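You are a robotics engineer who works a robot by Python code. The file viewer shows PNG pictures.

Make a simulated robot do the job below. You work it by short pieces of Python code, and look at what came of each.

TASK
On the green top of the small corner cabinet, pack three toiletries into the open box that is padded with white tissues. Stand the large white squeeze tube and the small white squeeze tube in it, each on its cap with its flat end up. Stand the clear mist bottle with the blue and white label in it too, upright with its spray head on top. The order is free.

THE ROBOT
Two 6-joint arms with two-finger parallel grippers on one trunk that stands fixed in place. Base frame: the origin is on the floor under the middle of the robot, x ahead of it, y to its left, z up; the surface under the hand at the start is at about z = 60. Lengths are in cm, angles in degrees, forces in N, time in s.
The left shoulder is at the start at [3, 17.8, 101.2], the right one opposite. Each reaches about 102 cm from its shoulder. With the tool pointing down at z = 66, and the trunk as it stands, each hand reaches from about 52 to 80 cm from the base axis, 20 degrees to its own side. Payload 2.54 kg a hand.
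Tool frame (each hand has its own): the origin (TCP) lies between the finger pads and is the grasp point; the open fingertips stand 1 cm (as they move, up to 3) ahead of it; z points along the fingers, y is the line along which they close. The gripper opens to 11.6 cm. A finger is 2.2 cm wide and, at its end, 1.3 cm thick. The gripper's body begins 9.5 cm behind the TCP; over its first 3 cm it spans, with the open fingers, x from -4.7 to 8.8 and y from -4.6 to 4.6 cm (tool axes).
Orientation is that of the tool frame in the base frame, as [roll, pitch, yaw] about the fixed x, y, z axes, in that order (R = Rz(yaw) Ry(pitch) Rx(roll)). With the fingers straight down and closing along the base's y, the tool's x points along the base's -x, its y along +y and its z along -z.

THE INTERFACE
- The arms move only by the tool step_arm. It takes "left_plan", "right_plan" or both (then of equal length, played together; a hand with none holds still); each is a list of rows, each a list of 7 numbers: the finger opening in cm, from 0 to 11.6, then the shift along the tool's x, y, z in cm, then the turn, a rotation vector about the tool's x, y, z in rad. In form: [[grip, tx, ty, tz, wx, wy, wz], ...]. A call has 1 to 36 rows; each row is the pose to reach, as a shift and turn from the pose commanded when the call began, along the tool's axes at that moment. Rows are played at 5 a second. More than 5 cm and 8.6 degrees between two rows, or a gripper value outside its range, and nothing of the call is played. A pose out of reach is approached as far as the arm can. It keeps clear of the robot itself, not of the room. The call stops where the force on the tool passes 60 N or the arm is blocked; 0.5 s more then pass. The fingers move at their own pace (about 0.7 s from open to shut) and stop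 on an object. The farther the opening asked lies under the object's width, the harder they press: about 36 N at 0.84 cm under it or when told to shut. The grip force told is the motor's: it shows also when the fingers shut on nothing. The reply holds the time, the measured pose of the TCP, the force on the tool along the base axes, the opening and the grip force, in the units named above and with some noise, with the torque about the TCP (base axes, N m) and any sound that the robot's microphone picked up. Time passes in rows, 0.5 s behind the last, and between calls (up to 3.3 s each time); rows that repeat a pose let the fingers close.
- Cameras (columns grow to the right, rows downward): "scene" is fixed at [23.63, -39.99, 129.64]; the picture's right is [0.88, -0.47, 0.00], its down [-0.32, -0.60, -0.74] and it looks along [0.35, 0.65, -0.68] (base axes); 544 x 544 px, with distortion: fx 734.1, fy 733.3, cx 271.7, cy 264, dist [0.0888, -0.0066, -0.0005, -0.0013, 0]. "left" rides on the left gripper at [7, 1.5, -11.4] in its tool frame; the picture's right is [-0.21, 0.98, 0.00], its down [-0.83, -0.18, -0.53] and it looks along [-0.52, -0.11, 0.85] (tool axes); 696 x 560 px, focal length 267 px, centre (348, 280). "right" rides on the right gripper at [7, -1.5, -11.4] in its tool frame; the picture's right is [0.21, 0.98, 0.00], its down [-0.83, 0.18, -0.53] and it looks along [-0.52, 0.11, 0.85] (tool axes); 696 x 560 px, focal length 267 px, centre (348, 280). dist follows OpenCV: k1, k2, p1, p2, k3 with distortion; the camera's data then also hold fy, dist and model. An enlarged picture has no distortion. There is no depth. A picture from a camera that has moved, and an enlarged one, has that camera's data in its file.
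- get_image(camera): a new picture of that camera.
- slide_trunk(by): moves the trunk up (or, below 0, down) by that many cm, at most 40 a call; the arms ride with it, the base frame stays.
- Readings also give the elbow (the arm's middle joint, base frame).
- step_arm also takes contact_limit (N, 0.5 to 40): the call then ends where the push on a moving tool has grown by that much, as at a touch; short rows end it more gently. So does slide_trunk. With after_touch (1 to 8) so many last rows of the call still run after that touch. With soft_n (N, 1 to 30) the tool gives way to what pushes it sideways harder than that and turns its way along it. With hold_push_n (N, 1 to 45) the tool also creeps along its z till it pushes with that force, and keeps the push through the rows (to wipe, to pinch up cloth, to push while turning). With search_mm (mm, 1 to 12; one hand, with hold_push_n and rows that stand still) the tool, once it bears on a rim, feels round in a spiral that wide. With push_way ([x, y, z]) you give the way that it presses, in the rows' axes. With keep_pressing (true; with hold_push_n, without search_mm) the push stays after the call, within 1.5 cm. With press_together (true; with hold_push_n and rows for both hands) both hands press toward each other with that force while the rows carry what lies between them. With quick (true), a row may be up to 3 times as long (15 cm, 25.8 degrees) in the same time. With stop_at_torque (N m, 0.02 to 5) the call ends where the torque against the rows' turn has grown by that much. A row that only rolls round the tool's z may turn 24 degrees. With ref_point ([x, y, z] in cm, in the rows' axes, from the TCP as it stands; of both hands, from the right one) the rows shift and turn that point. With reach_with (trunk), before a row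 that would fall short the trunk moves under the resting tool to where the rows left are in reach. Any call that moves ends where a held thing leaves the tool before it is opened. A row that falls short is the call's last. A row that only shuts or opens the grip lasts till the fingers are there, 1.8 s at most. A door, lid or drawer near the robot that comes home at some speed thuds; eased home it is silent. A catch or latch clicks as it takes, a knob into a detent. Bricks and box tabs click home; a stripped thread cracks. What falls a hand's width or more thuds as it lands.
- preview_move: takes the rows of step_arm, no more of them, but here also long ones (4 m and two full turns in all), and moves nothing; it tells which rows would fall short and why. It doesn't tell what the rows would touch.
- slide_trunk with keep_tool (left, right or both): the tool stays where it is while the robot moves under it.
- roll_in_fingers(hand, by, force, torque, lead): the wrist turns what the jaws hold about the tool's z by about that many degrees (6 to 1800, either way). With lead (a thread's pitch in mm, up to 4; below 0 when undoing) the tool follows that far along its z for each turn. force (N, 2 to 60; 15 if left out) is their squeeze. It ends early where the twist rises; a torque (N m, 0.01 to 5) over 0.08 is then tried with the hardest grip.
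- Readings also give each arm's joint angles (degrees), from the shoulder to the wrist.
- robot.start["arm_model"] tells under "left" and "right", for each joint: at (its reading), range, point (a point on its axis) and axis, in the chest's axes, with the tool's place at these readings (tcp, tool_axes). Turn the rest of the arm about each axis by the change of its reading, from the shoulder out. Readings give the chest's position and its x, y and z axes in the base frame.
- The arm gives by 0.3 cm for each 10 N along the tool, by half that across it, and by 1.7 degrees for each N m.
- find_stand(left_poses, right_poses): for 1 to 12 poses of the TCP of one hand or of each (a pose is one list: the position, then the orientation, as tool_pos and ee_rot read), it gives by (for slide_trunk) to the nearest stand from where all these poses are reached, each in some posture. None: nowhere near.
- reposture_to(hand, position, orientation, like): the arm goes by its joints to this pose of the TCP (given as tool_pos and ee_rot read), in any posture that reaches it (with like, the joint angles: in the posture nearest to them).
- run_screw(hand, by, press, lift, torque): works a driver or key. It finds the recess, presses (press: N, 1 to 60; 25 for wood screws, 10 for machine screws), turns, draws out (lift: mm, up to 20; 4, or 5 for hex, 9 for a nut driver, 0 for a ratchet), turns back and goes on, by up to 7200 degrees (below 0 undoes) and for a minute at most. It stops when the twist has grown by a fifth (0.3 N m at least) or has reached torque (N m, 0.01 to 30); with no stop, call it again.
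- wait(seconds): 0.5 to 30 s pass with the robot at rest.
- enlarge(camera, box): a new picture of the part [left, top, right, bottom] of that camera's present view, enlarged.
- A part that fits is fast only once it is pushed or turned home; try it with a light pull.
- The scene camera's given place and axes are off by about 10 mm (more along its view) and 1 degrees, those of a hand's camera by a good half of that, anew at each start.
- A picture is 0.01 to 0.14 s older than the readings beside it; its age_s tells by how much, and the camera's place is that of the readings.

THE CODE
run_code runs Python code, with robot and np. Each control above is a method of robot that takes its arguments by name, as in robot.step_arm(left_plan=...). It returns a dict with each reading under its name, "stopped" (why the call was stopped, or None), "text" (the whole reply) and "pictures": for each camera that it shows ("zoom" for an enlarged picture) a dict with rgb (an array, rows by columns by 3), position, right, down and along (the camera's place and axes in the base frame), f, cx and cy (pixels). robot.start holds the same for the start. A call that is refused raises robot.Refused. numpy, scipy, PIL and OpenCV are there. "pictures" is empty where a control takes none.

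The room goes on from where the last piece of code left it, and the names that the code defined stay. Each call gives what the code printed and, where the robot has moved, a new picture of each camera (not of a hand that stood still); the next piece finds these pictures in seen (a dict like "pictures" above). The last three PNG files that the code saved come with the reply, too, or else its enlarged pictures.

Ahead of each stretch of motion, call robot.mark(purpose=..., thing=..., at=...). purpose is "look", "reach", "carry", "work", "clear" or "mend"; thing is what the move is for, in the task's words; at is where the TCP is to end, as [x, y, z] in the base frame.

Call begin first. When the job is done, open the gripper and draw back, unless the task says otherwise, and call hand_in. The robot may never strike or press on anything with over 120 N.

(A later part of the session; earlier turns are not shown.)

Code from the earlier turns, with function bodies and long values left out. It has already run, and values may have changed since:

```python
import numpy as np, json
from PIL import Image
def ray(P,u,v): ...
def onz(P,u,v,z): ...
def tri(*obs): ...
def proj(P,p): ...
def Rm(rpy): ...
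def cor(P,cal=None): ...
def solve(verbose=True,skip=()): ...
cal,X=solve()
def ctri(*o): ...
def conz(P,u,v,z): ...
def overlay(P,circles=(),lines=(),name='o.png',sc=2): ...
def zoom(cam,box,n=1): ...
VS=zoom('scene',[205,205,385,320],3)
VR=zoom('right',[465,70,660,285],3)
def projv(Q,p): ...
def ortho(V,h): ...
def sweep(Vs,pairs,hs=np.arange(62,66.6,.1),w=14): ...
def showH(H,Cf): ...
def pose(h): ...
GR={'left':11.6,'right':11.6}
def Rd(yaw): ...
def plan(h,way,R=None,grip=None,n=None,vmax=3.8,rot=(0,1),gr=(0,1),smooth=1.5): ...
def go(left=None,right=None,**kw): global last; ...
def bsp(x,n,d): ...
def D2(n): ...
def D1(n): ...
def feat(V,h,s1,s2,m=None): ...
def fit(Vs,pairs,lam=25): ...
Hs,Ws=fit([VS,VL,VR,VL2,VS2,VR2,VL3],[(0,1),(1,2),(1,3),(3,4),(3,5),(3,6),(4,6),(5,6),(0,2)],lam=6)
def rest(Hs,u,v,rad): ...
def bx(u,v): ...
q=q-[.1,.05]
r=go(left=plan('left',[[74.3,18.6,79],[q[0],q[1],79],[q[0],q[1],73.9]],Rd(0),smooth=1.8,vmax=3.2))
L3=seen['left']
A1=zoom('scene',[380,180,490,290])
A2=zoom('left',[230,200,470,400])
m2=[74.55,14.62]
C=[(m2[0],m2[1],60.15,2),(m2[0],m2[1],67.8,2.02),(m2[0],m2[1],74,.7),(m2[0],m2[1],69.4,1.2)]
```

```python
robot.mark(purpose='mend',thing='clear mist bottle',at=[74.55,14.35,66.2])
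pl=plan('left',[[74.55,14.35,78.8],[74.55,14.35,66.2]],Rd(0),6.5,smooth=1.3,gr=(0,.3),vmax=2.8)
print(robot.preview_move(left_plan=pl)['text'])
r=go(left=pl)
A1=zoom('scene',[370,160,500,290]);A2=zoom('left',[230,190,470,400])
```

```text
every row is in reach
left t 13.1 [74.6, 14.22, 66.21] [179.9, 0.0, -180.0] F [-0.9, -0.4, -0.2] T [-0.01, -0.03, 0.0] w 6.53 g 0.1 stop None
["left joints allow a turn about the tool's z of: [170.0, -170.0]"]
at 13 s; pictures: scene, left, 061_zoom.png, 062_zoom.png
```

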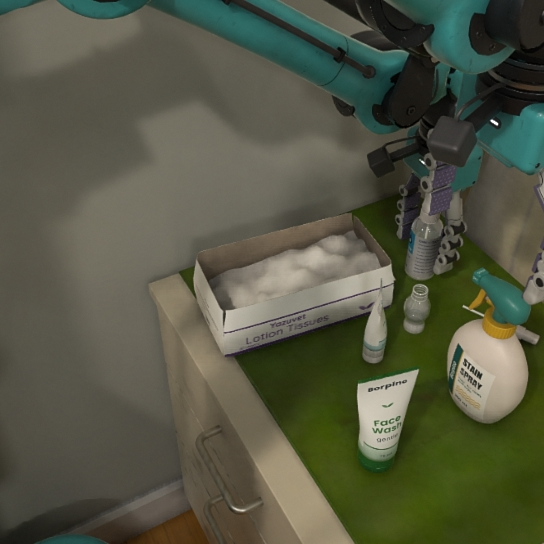

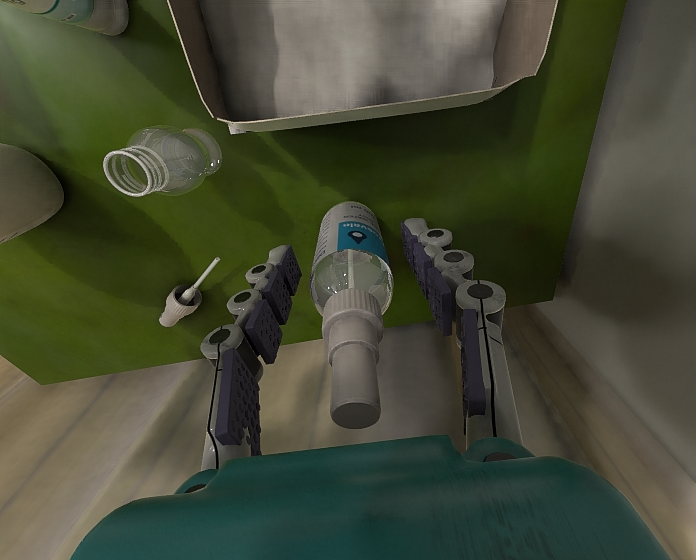

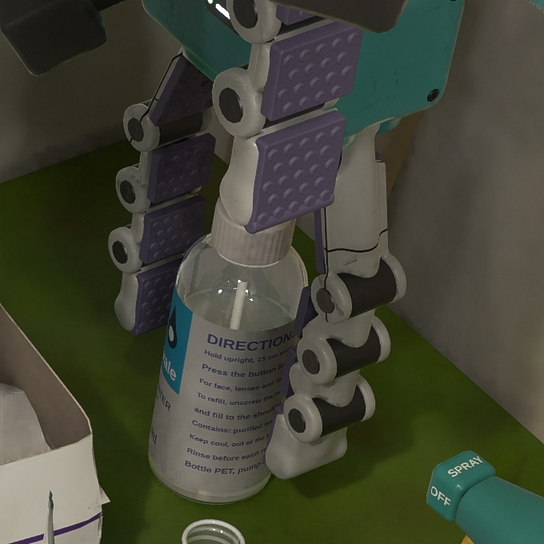

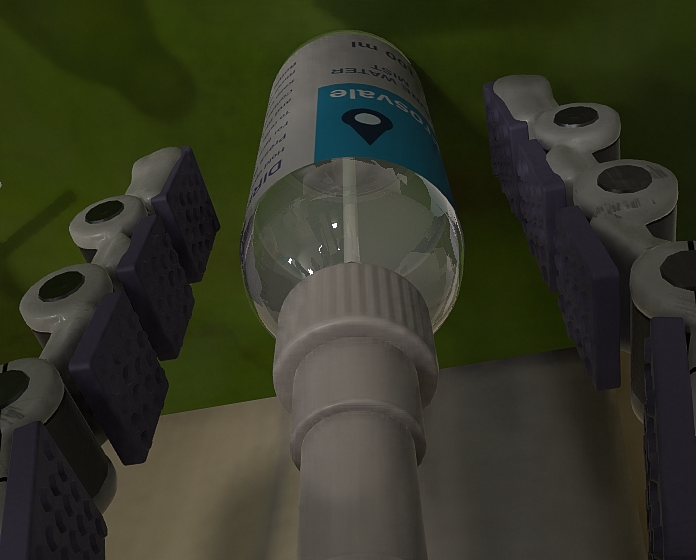

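```python
L4=seen['left'];L4['cam']='left'
t=conz(L4,355.5,414,73.95);p,R=pose('left');o=R.T@(t-p);print(t,o)
dx,dy=float(np.clip(o[0],-.2,.2)),float(np.clip(o[1],-.2,.2))
robot.mark(purpose='mend',thing='clear mist bottle',at=[74.55,14.35,67.7])
r=go(left=[[4.6,dx,dy,0,0,0,0],[3.2,dx,dy,0,0,0,0],[3.2,dx,dy,0,0,0,0],[3.2,dx,dy,-.4,0,0,0],[3.2,dx,dy,-1,0,0,0],[3.2,dx,dy,-1.5,0,0,0]])
A1=zoom('scene',[370,160,500,290]);A2=zoom('left',[230,190,470,440])
```

```text
[74.24 14.36 73.95] [ 0.36        0.15350863 -7.73974387]
left t 15.2 [74.39, 14.41, 67.73] [179.9, -0.1, -180.0] F [-0.5, -0.2, -0.1] T [-0.01, -0.01, 0.0] w 3.86 g 21.3 stop None
["left joints allow a turn about the tool's z of: [170.0, -170.0]"]
at 15 s; pictures: scene, left, 065_zoom.png, 066_zoom.png
```

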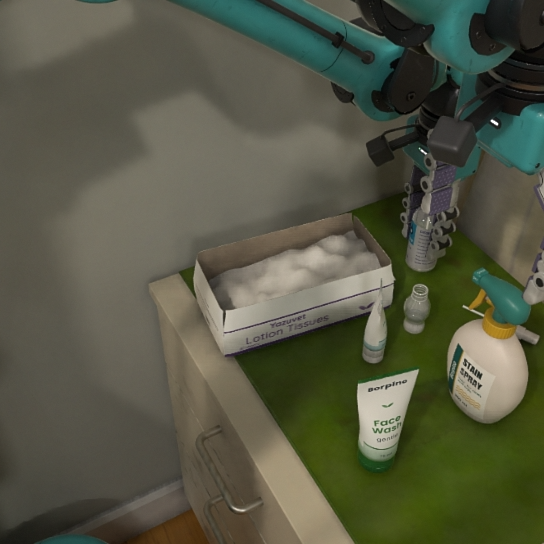

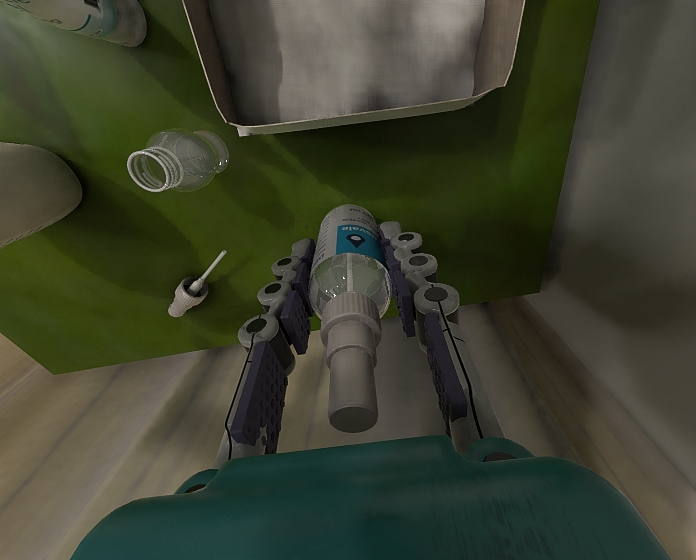

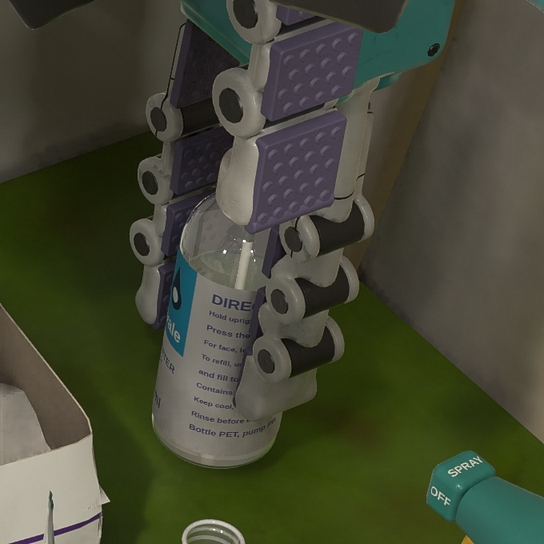

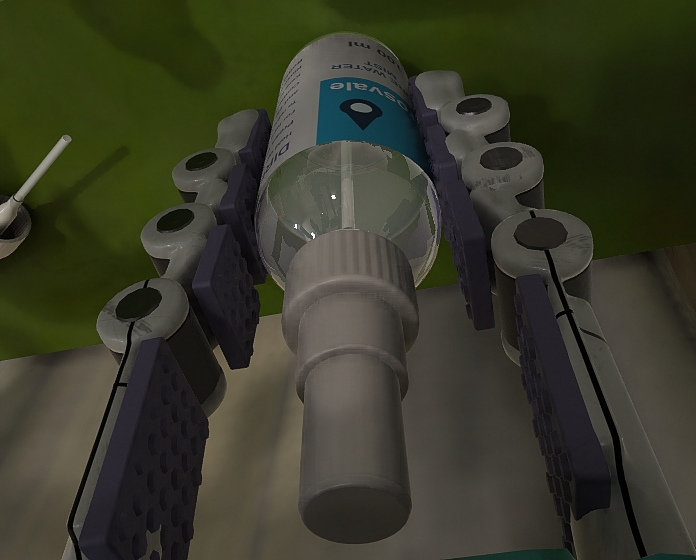

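```python
q=bx(18.15,6.2)
robot.mark(purpose='carry',thing='clear mist bottle',at=[q[0],q[1],70.6])
r=go(left=plan('left',[[74.4,14.4,76.2],[q[0],q[1],76.2],[q[0],q[1],71.5]],Rd(0),smooth=1.5,vmax=2.2))
SF=zoom('scene',[270,120,430,300])
```

```text
left t 19.1 [64.17, 17.66, 71.29] [179.9, -0.1, -180.0] F [0.1, -0.4, -1.1] T [-0.01, 0.02, 0.02] w 3.86 g 21.8 stop None
["left joints allow a turn about the tool's z of: [170.0, -170.0]"]
at 19 s; pictures: scene, left, 069_zoom.png
```

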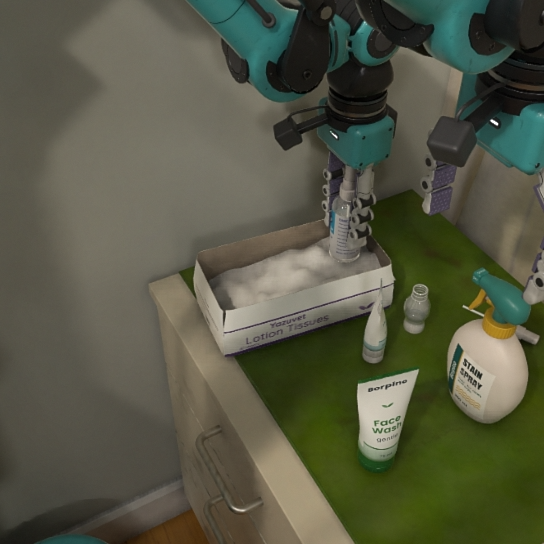

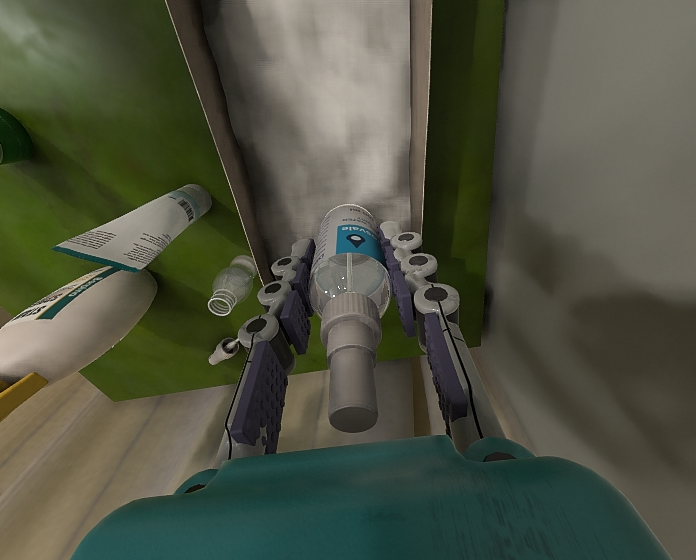

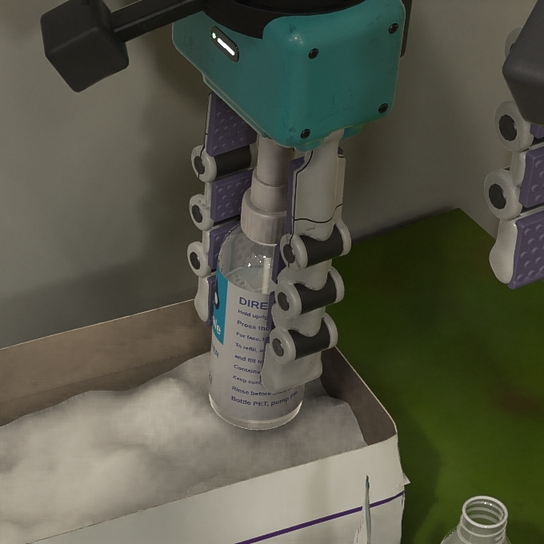

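```python
VL4=zoom('left',[180,0,440,210],2)
r=go(left=[[3.2,0,0,.12*i,0,0,0] for i in range(1,19)],contact_limit=2.5)
SF=zoom('scene',[290,170,410,290]);Image.fromarray(SF['rgb']).save('a.png')
```

```text
left t 23.2 [64.11, 17.57, 69.2] [179.9, -0.1, -180.0] F [-1.1, -0.4, 0.1] T [0.01, -0.04, -0.01] w 3.86 g 21.3 stop None
["left joints allow a turn about the tool's z of: [170.0, -170.0]"]
at 23 s; pictures: scene, left, a.png
```

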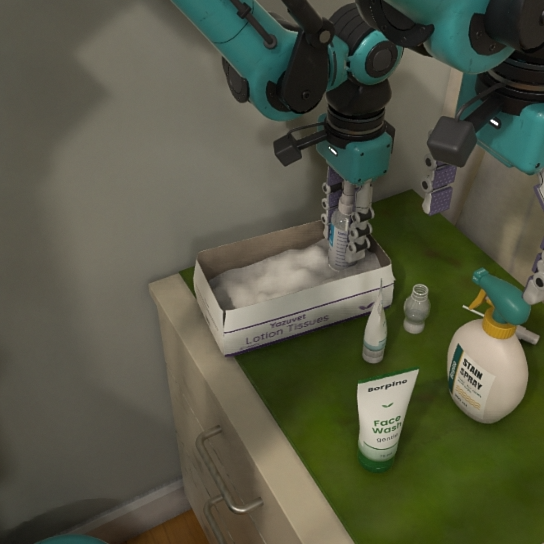

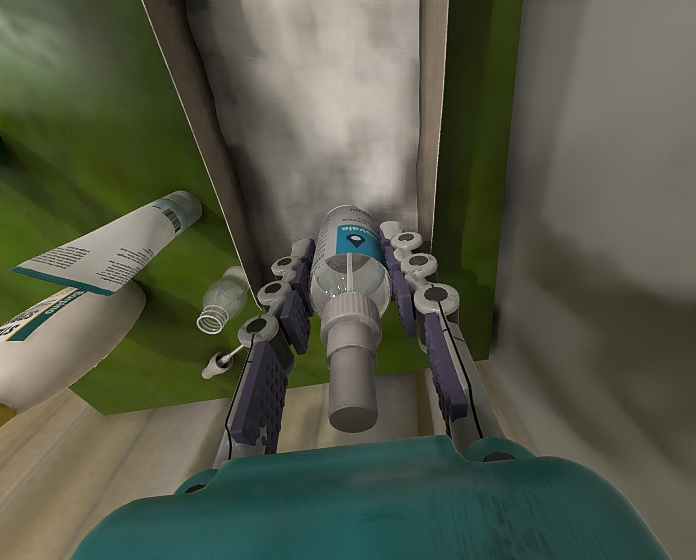

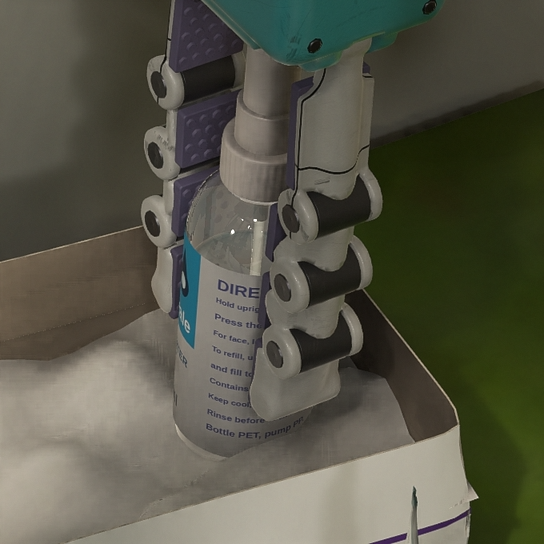

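```python
w=robot.wait(seconds=1);print(w['left_wrist_force'],w['left_wrist_torque'],w['left_tool_pos'],w['right_wrist_force'])
VS3=zoom('scene',[205,205,385,320],2);VR3=zoom('right',[465,70,660,285],2)
f=lambda V:np.clip((V['avg']-40)*1.8,0,255).astype('uint8')
Image.fromarray(np.vstack([f(VS)[100:450],f(VS3)[100:450]])).resize((1088,1400)).save('a.png')
Image.fromarray(np.hstack([f(VR),f(VR3)])).save('b.png')
```

```text
[0.3, 0.1, -1.5] [-0.02, 0.02, -0.01] [64.11, 17.57, 69.19] [-0.3, -0.2, -0.3]
at 24 s; pictures: scene, a.png, b.png
```

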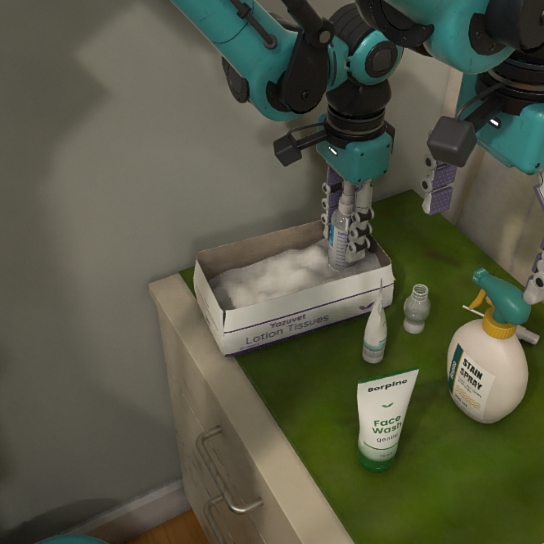

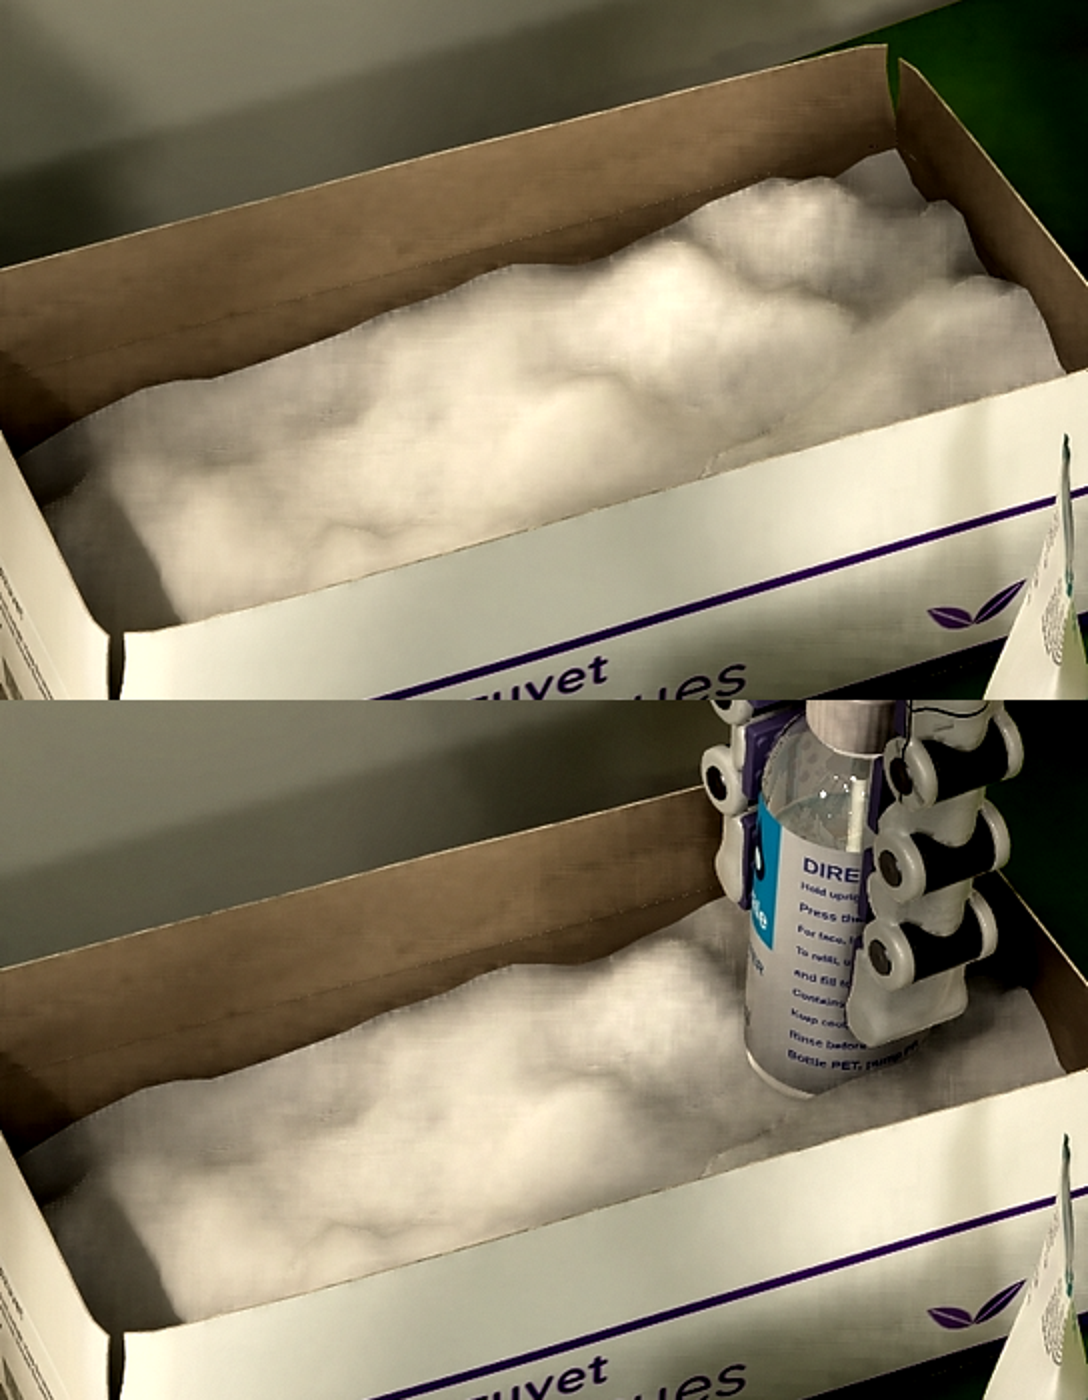

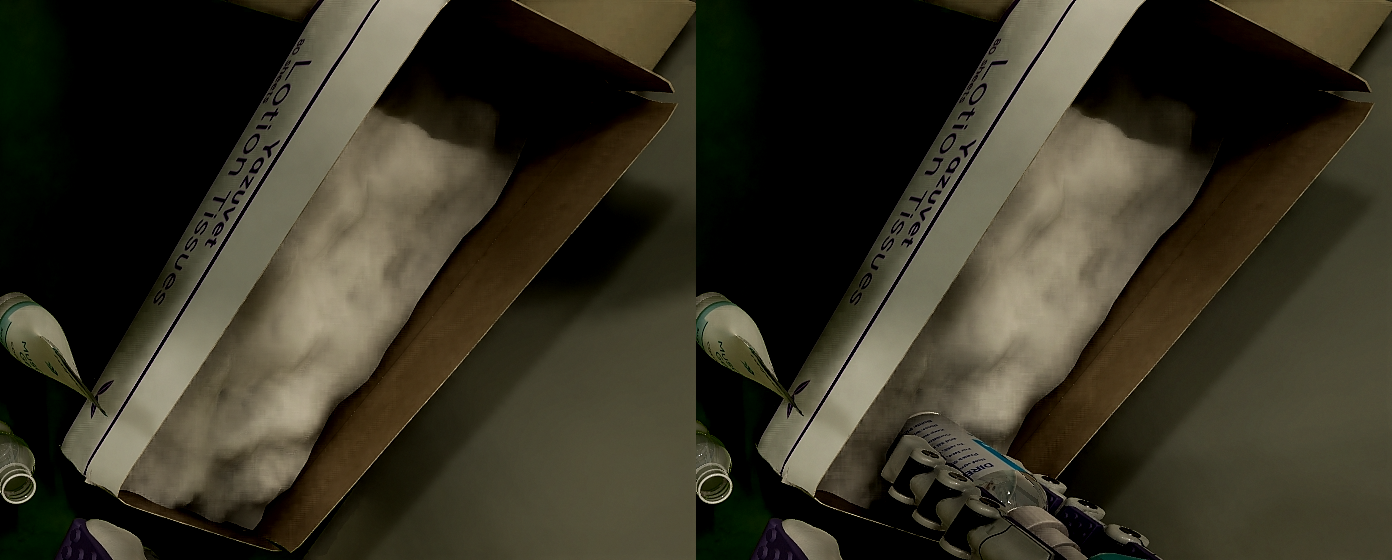

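```python
robot.mark(purpose='carry',thing='clear mist bottle',at=[63.9,16.8,67.5])
r=go(left=[[3.2,.2*min(1,i/3),-.8*min(1,i/3),.15*i,0,0,0] for i in range(1,22)],contact_limit=2.5)
SF=zoom('scene',[290,170,410,290]);Image.fromarray(SF['rgb']).save('a.png')
```

```text
left t 28.8 [63.97, 16.81, 66.55] [179.9, -0.1, -180.0] F [0.3, 0.0, 0.2] T [0.02, -0.01, 0.03] w 3.86 g 21.0 stop stopped in row 20 (left hand): the force on the tool changed by as much as was asked; the commanded pose now lies on the row's line, as far along as the tool got
["left joints allow a turn about the tool's z of: [170.0, -170.0]", "stopped in row 20 (left hand): the force on the tool changed by as much as was asked; the commanded pose now lies on the row's line, as far along as the tool got"]
at 29 s; pictures: scene, left, a.png
```

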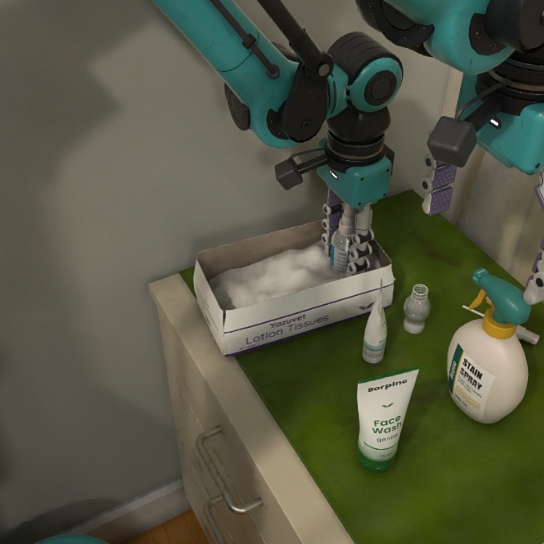

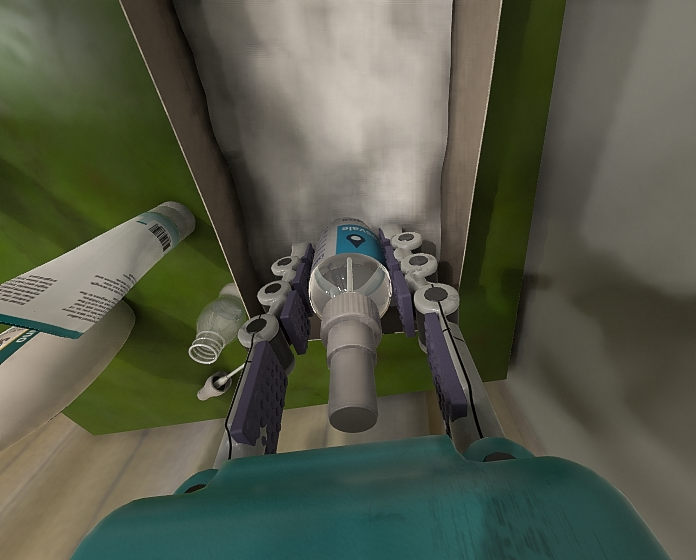

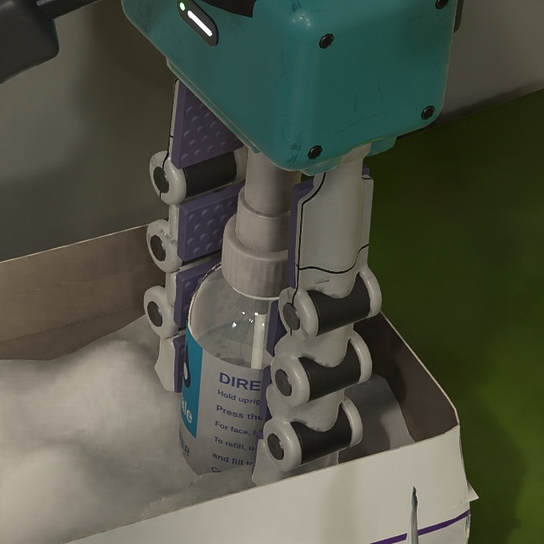

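```python
p,R=pose('left')
robot.mark(purpose='clear',thing='clear mist bottle',at=[p[0],p[1],79.5])
GR['left']=5.1
pl=[[4.3,0,0,0,0,0,0],[5.1,0,0,0,0,0,0]]+plan('left',[[p[0],p[1],79.5]],None,vmax=2.8)
r=go(left=pl)
SF=zoom('scene',[290,170,410,290]);Image.fromarray(SF['rgb']).save('a.png')
if r['stopped'] is None:
    pl=plan('left',[[56,17.5,84],[30.3,20.2,88.5]],Rd(0),8,n=15,smooth=3)
    pr=plan('right',[[53.0,-6.85,80],[53.0,-6.85,67.2]],Rd(-11.7),6.3,n=15,smooth=2,rot=(0,.55),gr=(0,.4))
    print(robot.preview_move(left_plan=pl,right_plan=pr)['text'])
    robot.mark(purpose='reach',thing='large white squeeze tube',at=[53.0,-6.85,67.2])
    r=go(left=pl,right=pr)
    A1=zoom('scene',[310,330,470,490]);A2=zoom('right',[230,180,470,440])
    Image.fromarray(A1['rgb']).save('b.png');Image.fromarray(A2['rgb']).save('c.png')
```

```text
left t 31.8 [63.8, 17.05, 79.34] [-180.0, 0.2, -180.0] F [-0.2, 0.8, 0.0] T [0.01, -0.01, 0.05] w 5.06 g 0.0 stop None
["left joints allow a turn about the tool's z of: [170.0, -170.0]"]
every row is in reach
left t 36.3 [30.48, 19.98, 88.87] [-179.8, -0.3, 179.9] F [0.6, -0.1, 0.9] T [0.02, -0.01, -0.04] w 8.08 g 0.0 stop None
right t 36.3 [52.93, -6.94, 67.27] [-180.0, 0.2, 168.6] F [0.6, -0.1, 0.1] T [-0.02, 0.03, 0.01] w 6.28 g 0.1 stop None
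["left joints allow a turn about the tool's z of: [160.0, -170.0]", "right joints allow a turn about the tool's z of: [140.0, -190.0]"]
at 36 s; pictures: scene, right, left, a.png, b.png, c.png
```

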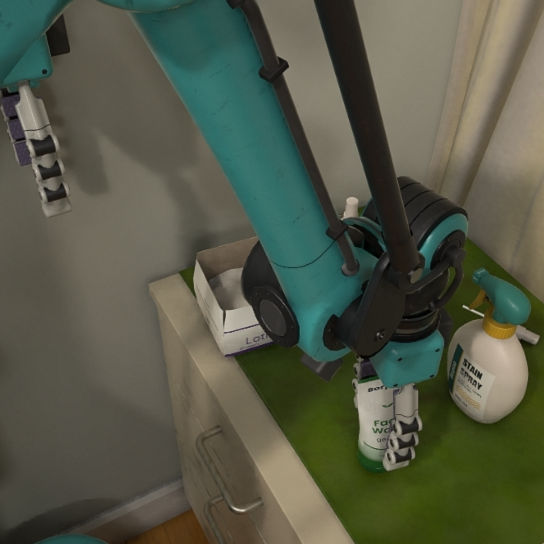

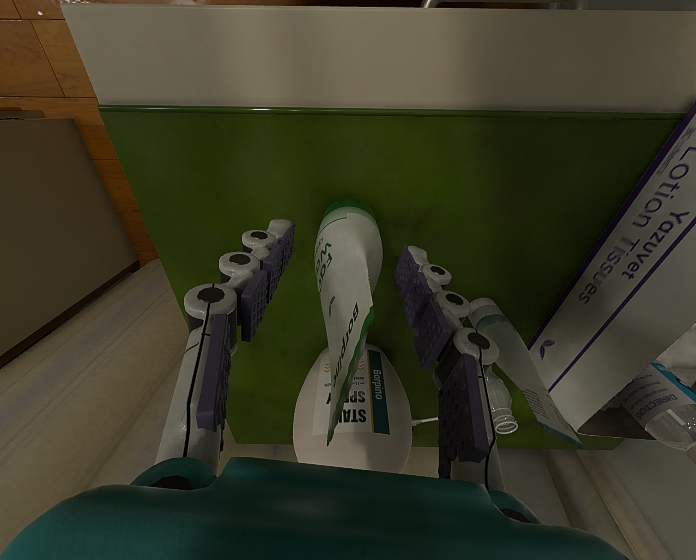

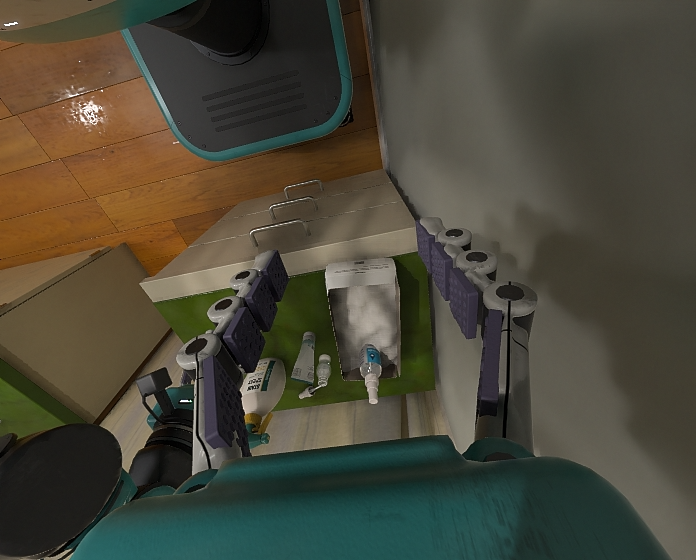

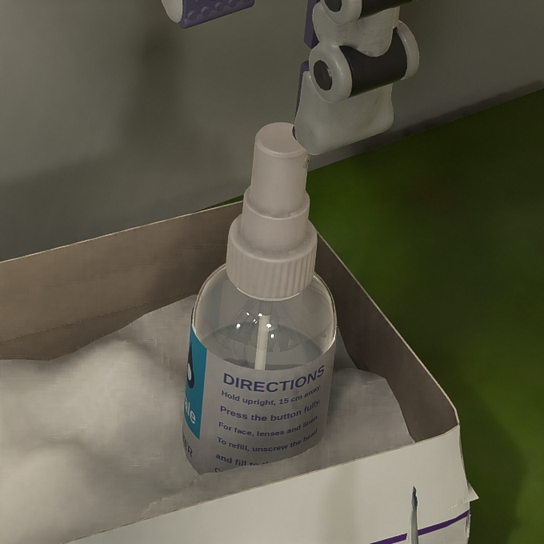

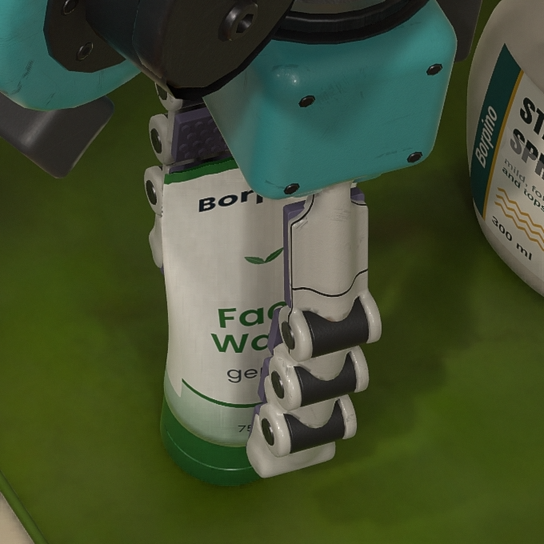

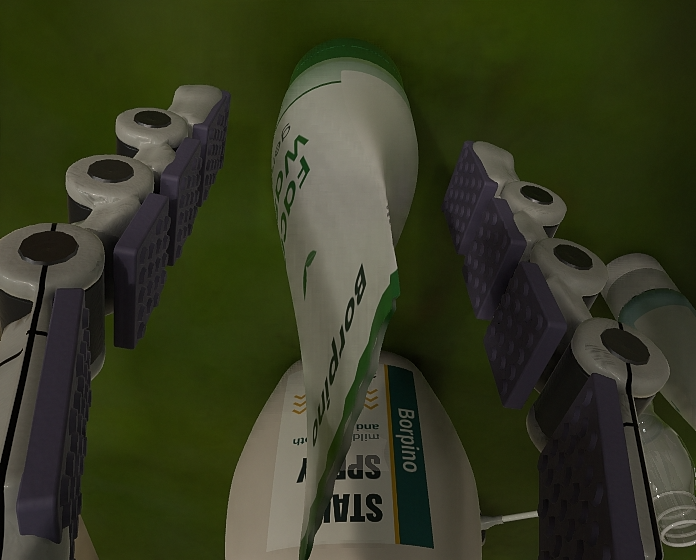

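```python
R1=seen['right'];R1['cam']='right'
p,R=pose('right');a=conz(R1,373,318,73.83);b=conz(R1,327,446,73.83);print(a,b,R.T@(a-p),R.T@(b-p))
o=R.T@((a+b)/2-p);dx,dy=float(np.clip(o[0],-.2,.2)),float(np.clip(o[1],-.25,.25))
r=go(right=[[4.5,dx,dy,0,0,0,0],[3.0,dx,dy,0,0,0,0],[3.0,dx,dy,0,0,0,0]])
A1=zoom('scene',[310,330,470,490]);A2=zoom('right',[230,180,470,440])
```

```text
[50.26 -6.35 73.83] [56.25 -7.62 73.83] [ 2.71102654  0.05061489 -6.56950327] [-3.41178532 -0.01036203 -6.54813054]
right t 37.5 [53.11, -6.96, 67.23] [179.7, 0.0, 168.1] F [0.5, -0.3, -0.2] T [-0.02, 0.0, 0.03] w 3.32 g 10.7 stop None
["right joints allow a turn about the tool's z of: [140.0, -190.0]"]
at 37 s; pictures: scene, right, 093_zoom.png, 094_zoom.png
```

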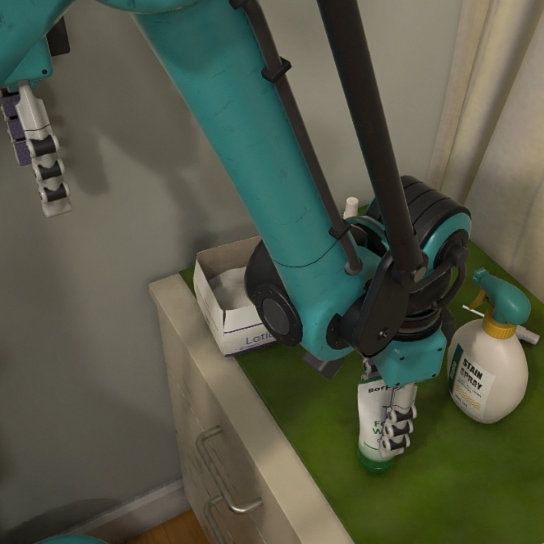

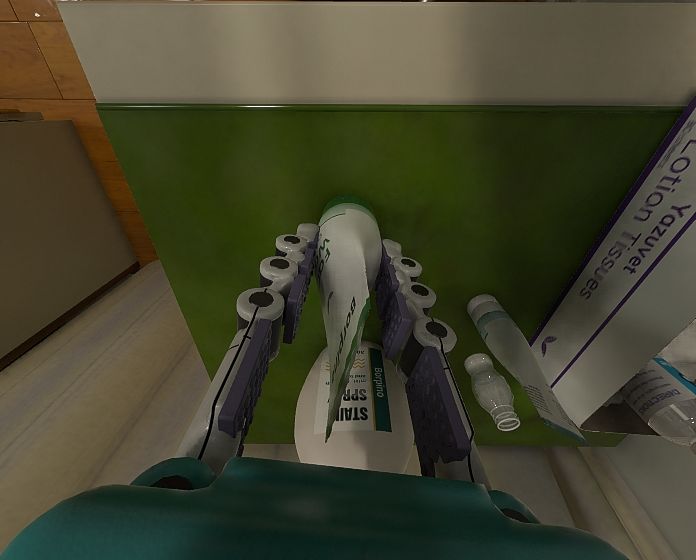

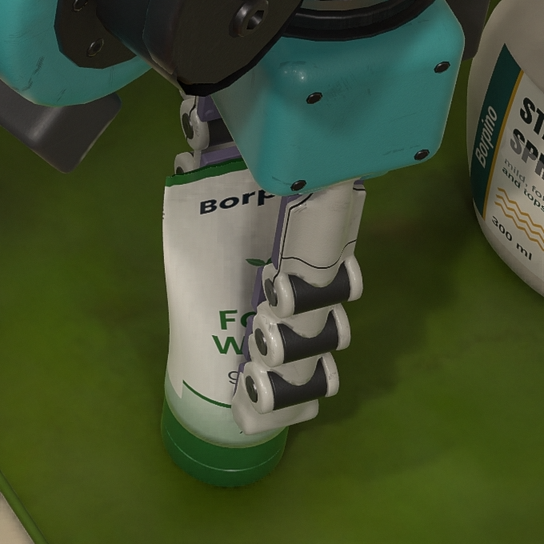

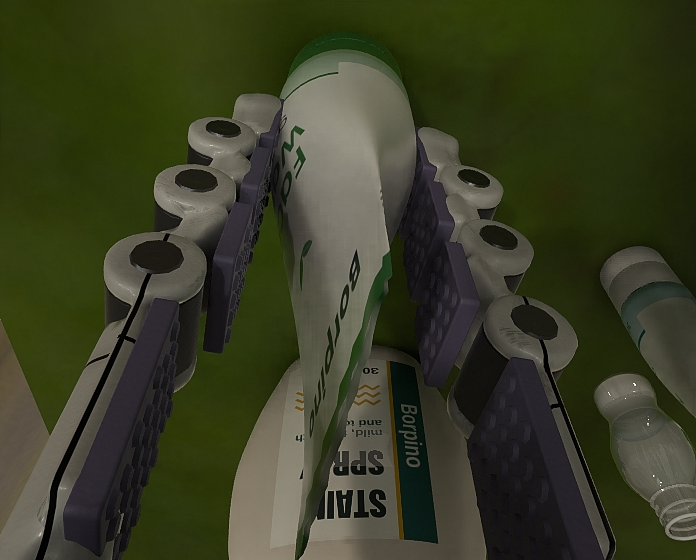

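```python
qb=bx(11.2,5.3);print(qb)
A2_0=A2
robot.mark(purpose='carry',thing='large white squeeze tube',at=[qb[0],qb[1],67.6])
r=go(right=[[2.6,0,0,0,0,0,0],[2.6,0,0,-.2,0,0,0],[2.6,0,0,-.8,0,0,0],[2.6,0,0,-1.5,0,0,0]])
A1=zoom('scene',[310,330,470,490]);A2=zoom('right',[230,180,470,440])
```

```text
[57.04934401 17.51511799]
right t 38.8 [53.02, -6.86, 68.99] [179.7, 0.0, 168.1] F [0.4, 0.5, -0.9] T [-0.02, 0.01, -0.06] w 3.32 g 26.9 stop None
["right joints allow a turn about the tool's z of: [140.0, -190.0]"]
at 39 s; pictures: scene, right, 097_zoom.png, 098_zoom.png
```

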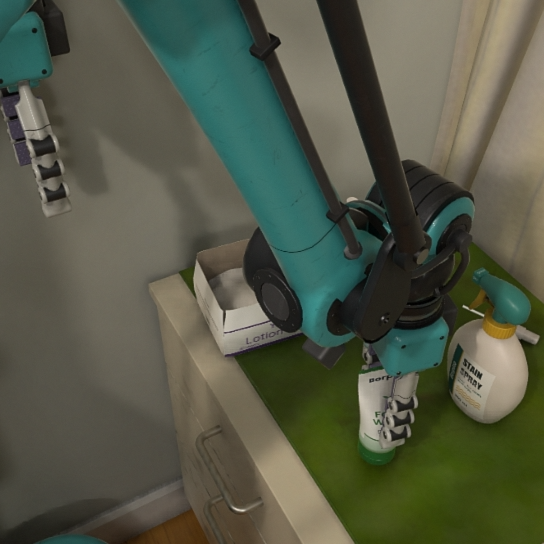

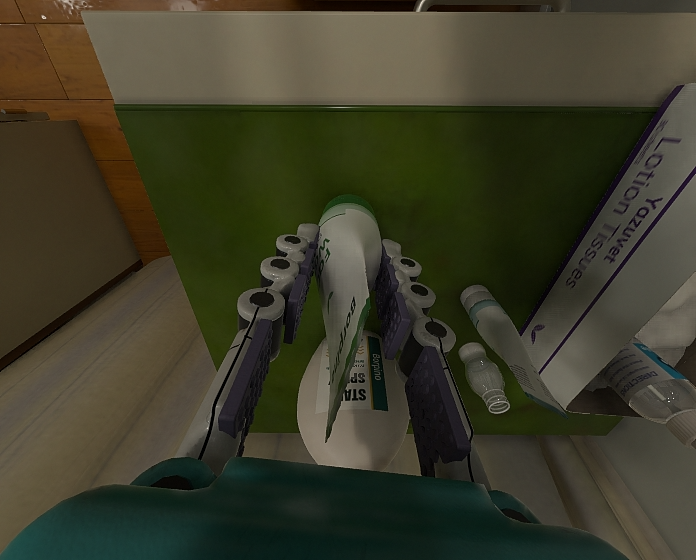

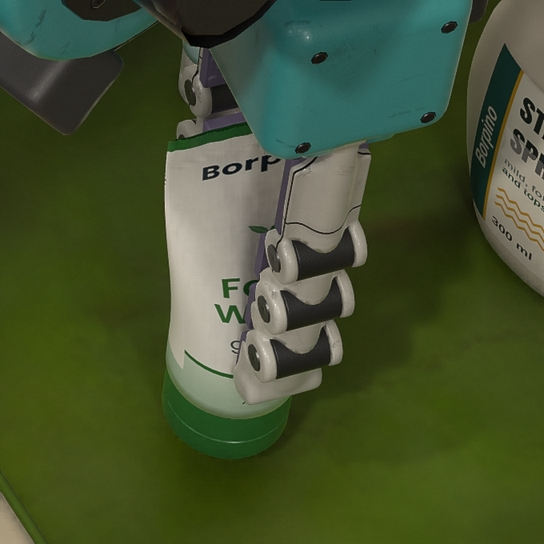

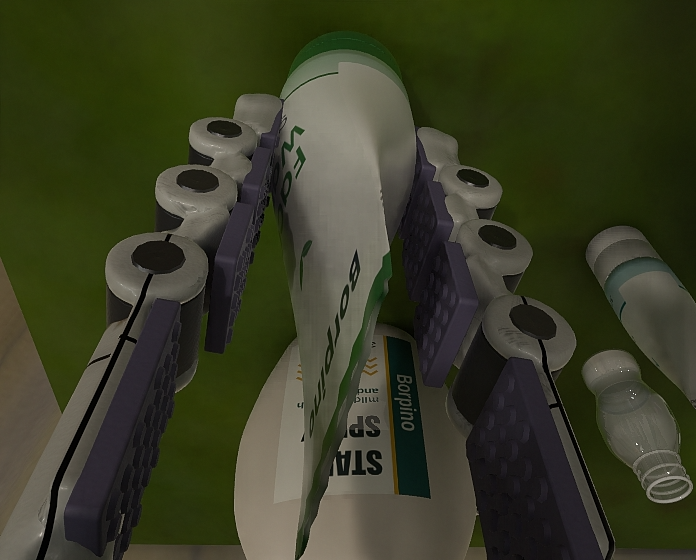

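```python
pr=plan('right',[[53,-6.3,77.3],[54.3,8,77.5],[qb[0]-.1,qb[1],77.3],[qb[0]-.1,qb[1],68.5]],Rd(-6.5),smooth=1.6,vmax=2.8,rot=(.1,.7))
t=robot.preview_move(right_plan=pr)['text'];print(t)
if 'every row' in t:
    r=go(right=pr)
    if r['stopped'] is None:
        p,R=pose('right');o=R.T@(np.r_[qb[0]-.1,qb[1],p[2]]-p)
        r=go(right=[[2.6,o[0]*min(1,i/2),o[1]*min(1,i/2),.15*i,0,0,0] for i in range(1,13)],contact_limit=2.5)
    A1=zoom('scene',[230,170,410,350]);A2=zoom('left',[290,240,450,420])
```

```text
every row is in reach
right t 43.7 [57.0, 17.59, 68.06] [-179.7, 0.2, 173.6] F [0.3, 0.0, -1.8] T [0.01, -0.02, 0.01] w 3.32 g 26.4 stop None
["right joints allow a turn about the tool's z of: [130.0, -210.0]"]
right t 45.2 [56.96, 17.54, 67.72] [-179.8, 0.3, 173.7] F [-0.1, -0.1, -0.7] T [0.02, -0.01, -0.01] w 3.32 g 27.2 stop stopped in row 5 (right hand): the force on the tool changed by as much as was asked; the commanded pose now lies on the row's line, as far along as the tool got
["right joints allow a turn about the tool's z of: [130.0, -210.0]", "stopped in row 5 (right hand): the force on the tool changed by as much as was asked; the commanded pose now lies on the row's line, as far along as the tool got"]
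at 45 s; pictures: scene, right, 103_zoom.png, 104_zoom.png
```

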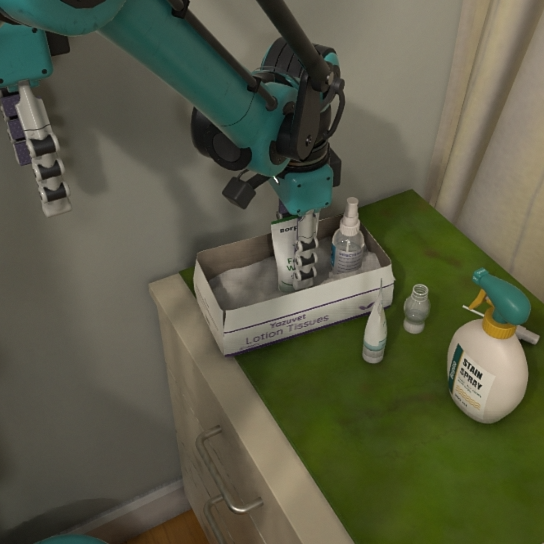

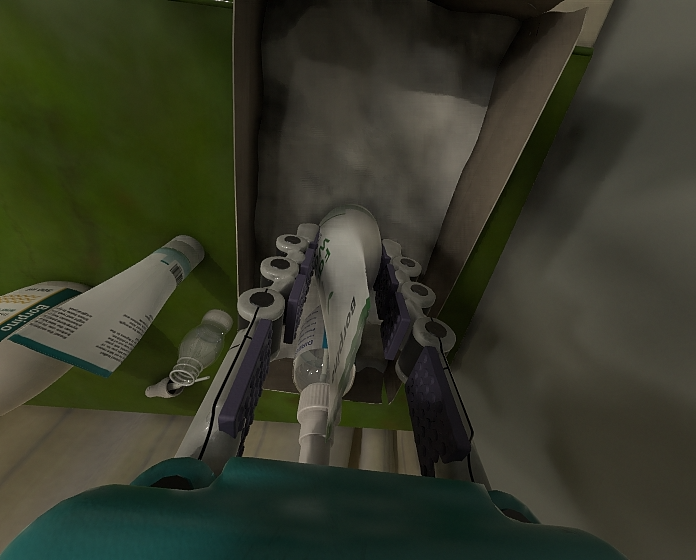

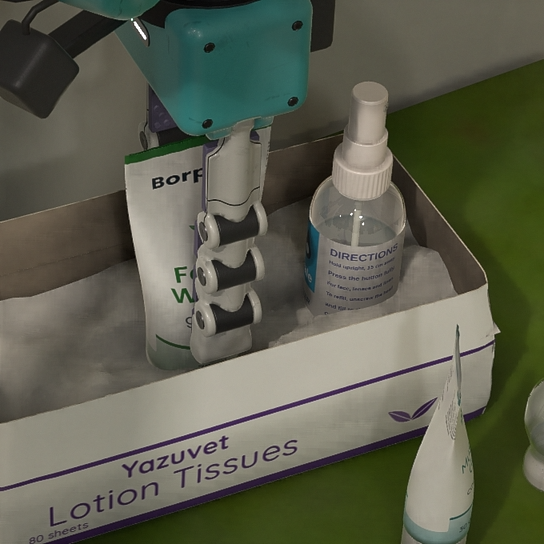

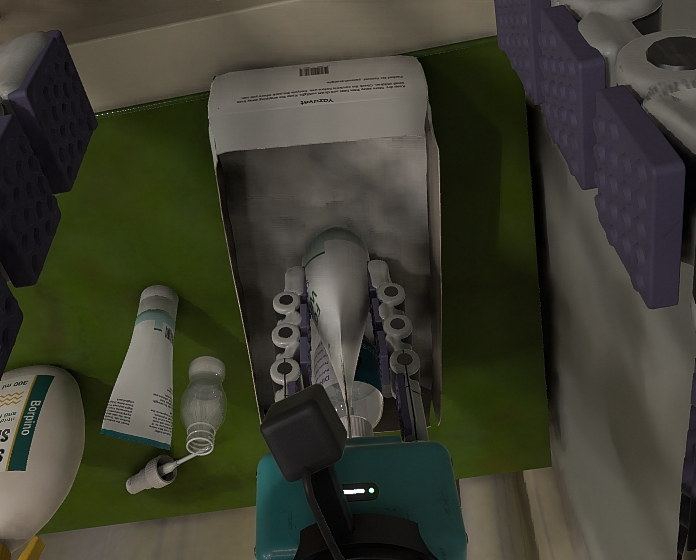

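```python
R2=seen['right'];R2['cam']='right';print('small corner',conz(R2,109,377,71.12),X['sma'].round(2))
p,R=pose('right')
robot.mark(purpose='clear',thing='large white squeeze tube',at=[p[0],p[1],78.5])
GR['right']=4.9
r=go(right=[[3.9,0,0,0,0,0,0],[4.9,0,0,0,0,0,0]]+plan('right',[[p[0],p[1],78.5]],None,vmax=2.8))
if r['stopped'] is None:
    pr=plan('right',[[60.7,4.85,79],[60.7,4.85,66.5]],Rd(57.5),4.9,smooth=1.8,rot=(0.0,.68),n=15)
    print(max(np.degrees(np.linalg.norm(np.diff(np.array(pr)[:,4:],axis=0),axis=1))))
    rv=np.array(pr[-1][4:]);fr=np.minimum(1,np.cumsum([.06,.125,.13,.13,.13,.13,.13,.115,.05]+[0]*6))
    for row,f_ in zip(pr,fr): row[4:]=list(map(float,rv*f_))
    t=robot.preview_move(right_plan=pr)['text'];print(t)
    robot.mark(purpose='reach',thing='small white squeeze tube',at=[60.7,4.85,66.5])
    r=go(right=pr)
A1=zoom('scene',[250,180,450,380]);A2=zoom('right',[230,180,470,440])
```

```text
small corner [61.48  6.9  71.12] [61.73  6.64 71.13]
right t 48.0 [56.96, 17.54, 78.56] [-179.6, 0.1, 173.6] F [-0.3, -0.2, -0.9] T [-0.01, 0.0, 0.0] w 4.92 g 0.1 stop None
["right joints allow a turn about the tool's z of: [130.0, -210.0]"]
9.309369926412858
every row is in reach
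right t 51.4 [60.65, 4.91, 66.28] [179.8, 0.0, -122.3] F [0.0, 0.1, -0.5] T [0.01, -0.01, 0.0] w 4.92 g 0.1 stop None
["right joints allow a turn about the tool's z of: [200.0, -130.0]"]
at 51 s; pictures: scene, right, 109_zoom.png, 110_zoom.png
```

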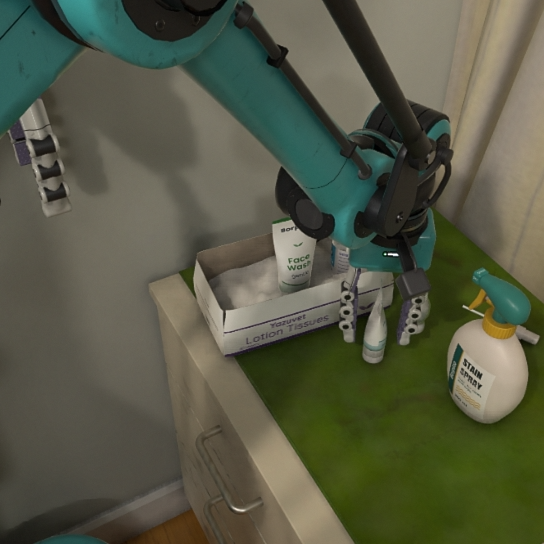

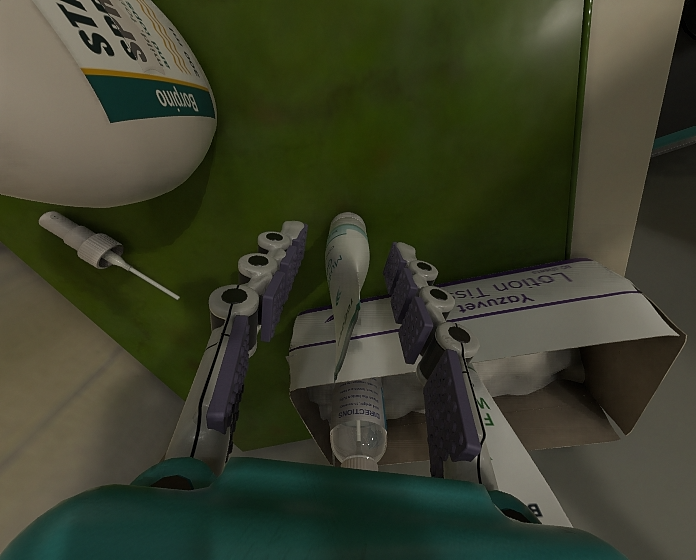

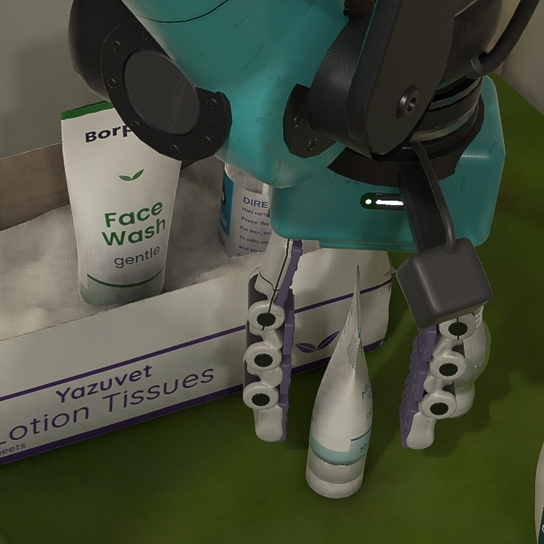

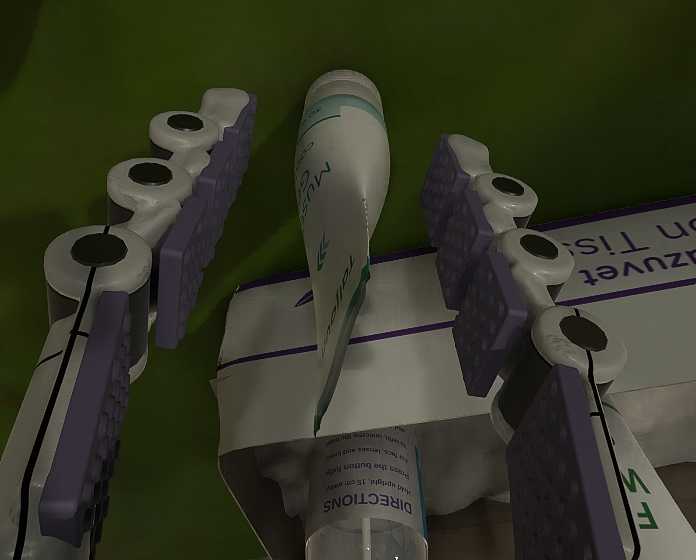

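```python
R3=seen['right'];R3['cam']='right'
p,R=pose('right');a=conz(A2,368,273,71.12);b=conz(A2,315,436,71.12);o=R.T@((a+b)/2-p);print(a,b,o)
dx,dy=float(np.clip(o[0],-.15,.15)),float(np.clip(o[1],-.2,.2))
qs=bx(4.4,5.3);print(qs)
robot.mark(purpose='carry',thing='small white squeeze tube',at=[qs[0],qs[1],66.7])
g=1.65
r=go(right=[[3.1,dx,dy,0,0,0,0],[g,dx,dy,0,0,0,0],[g,dx,dy,0,0,0,0],[g,dx,dy,-.3,0,0,0],[g,dx,dy,-.9,0,0,0],[g,dx,dy,-1.5,0,0,0]])
A1=zoom('scene',[250,180,450,380]);A2=zoom('right',[230,180,470,440])
```

```text
[59.74  3.39 71.12] [61.84  6.59 71.12] [-0.14243028 -0.05869326 -4.84023437]
[50.29242961 18.27938746]
right t 53.2 [60.71, 4.98, 67.86] [179.7, -0.1, -122.3] F [0.0, -0.2, 0.0] T [0.01, 0.0, -0.04] w 2.29 g 20.7 stop None
["right joints allow a turn about the tool's z of: [200.0, -130.0]"]
at 53 s; pictures: scene, right, 113_zoom.png, 114_zoom.png
```

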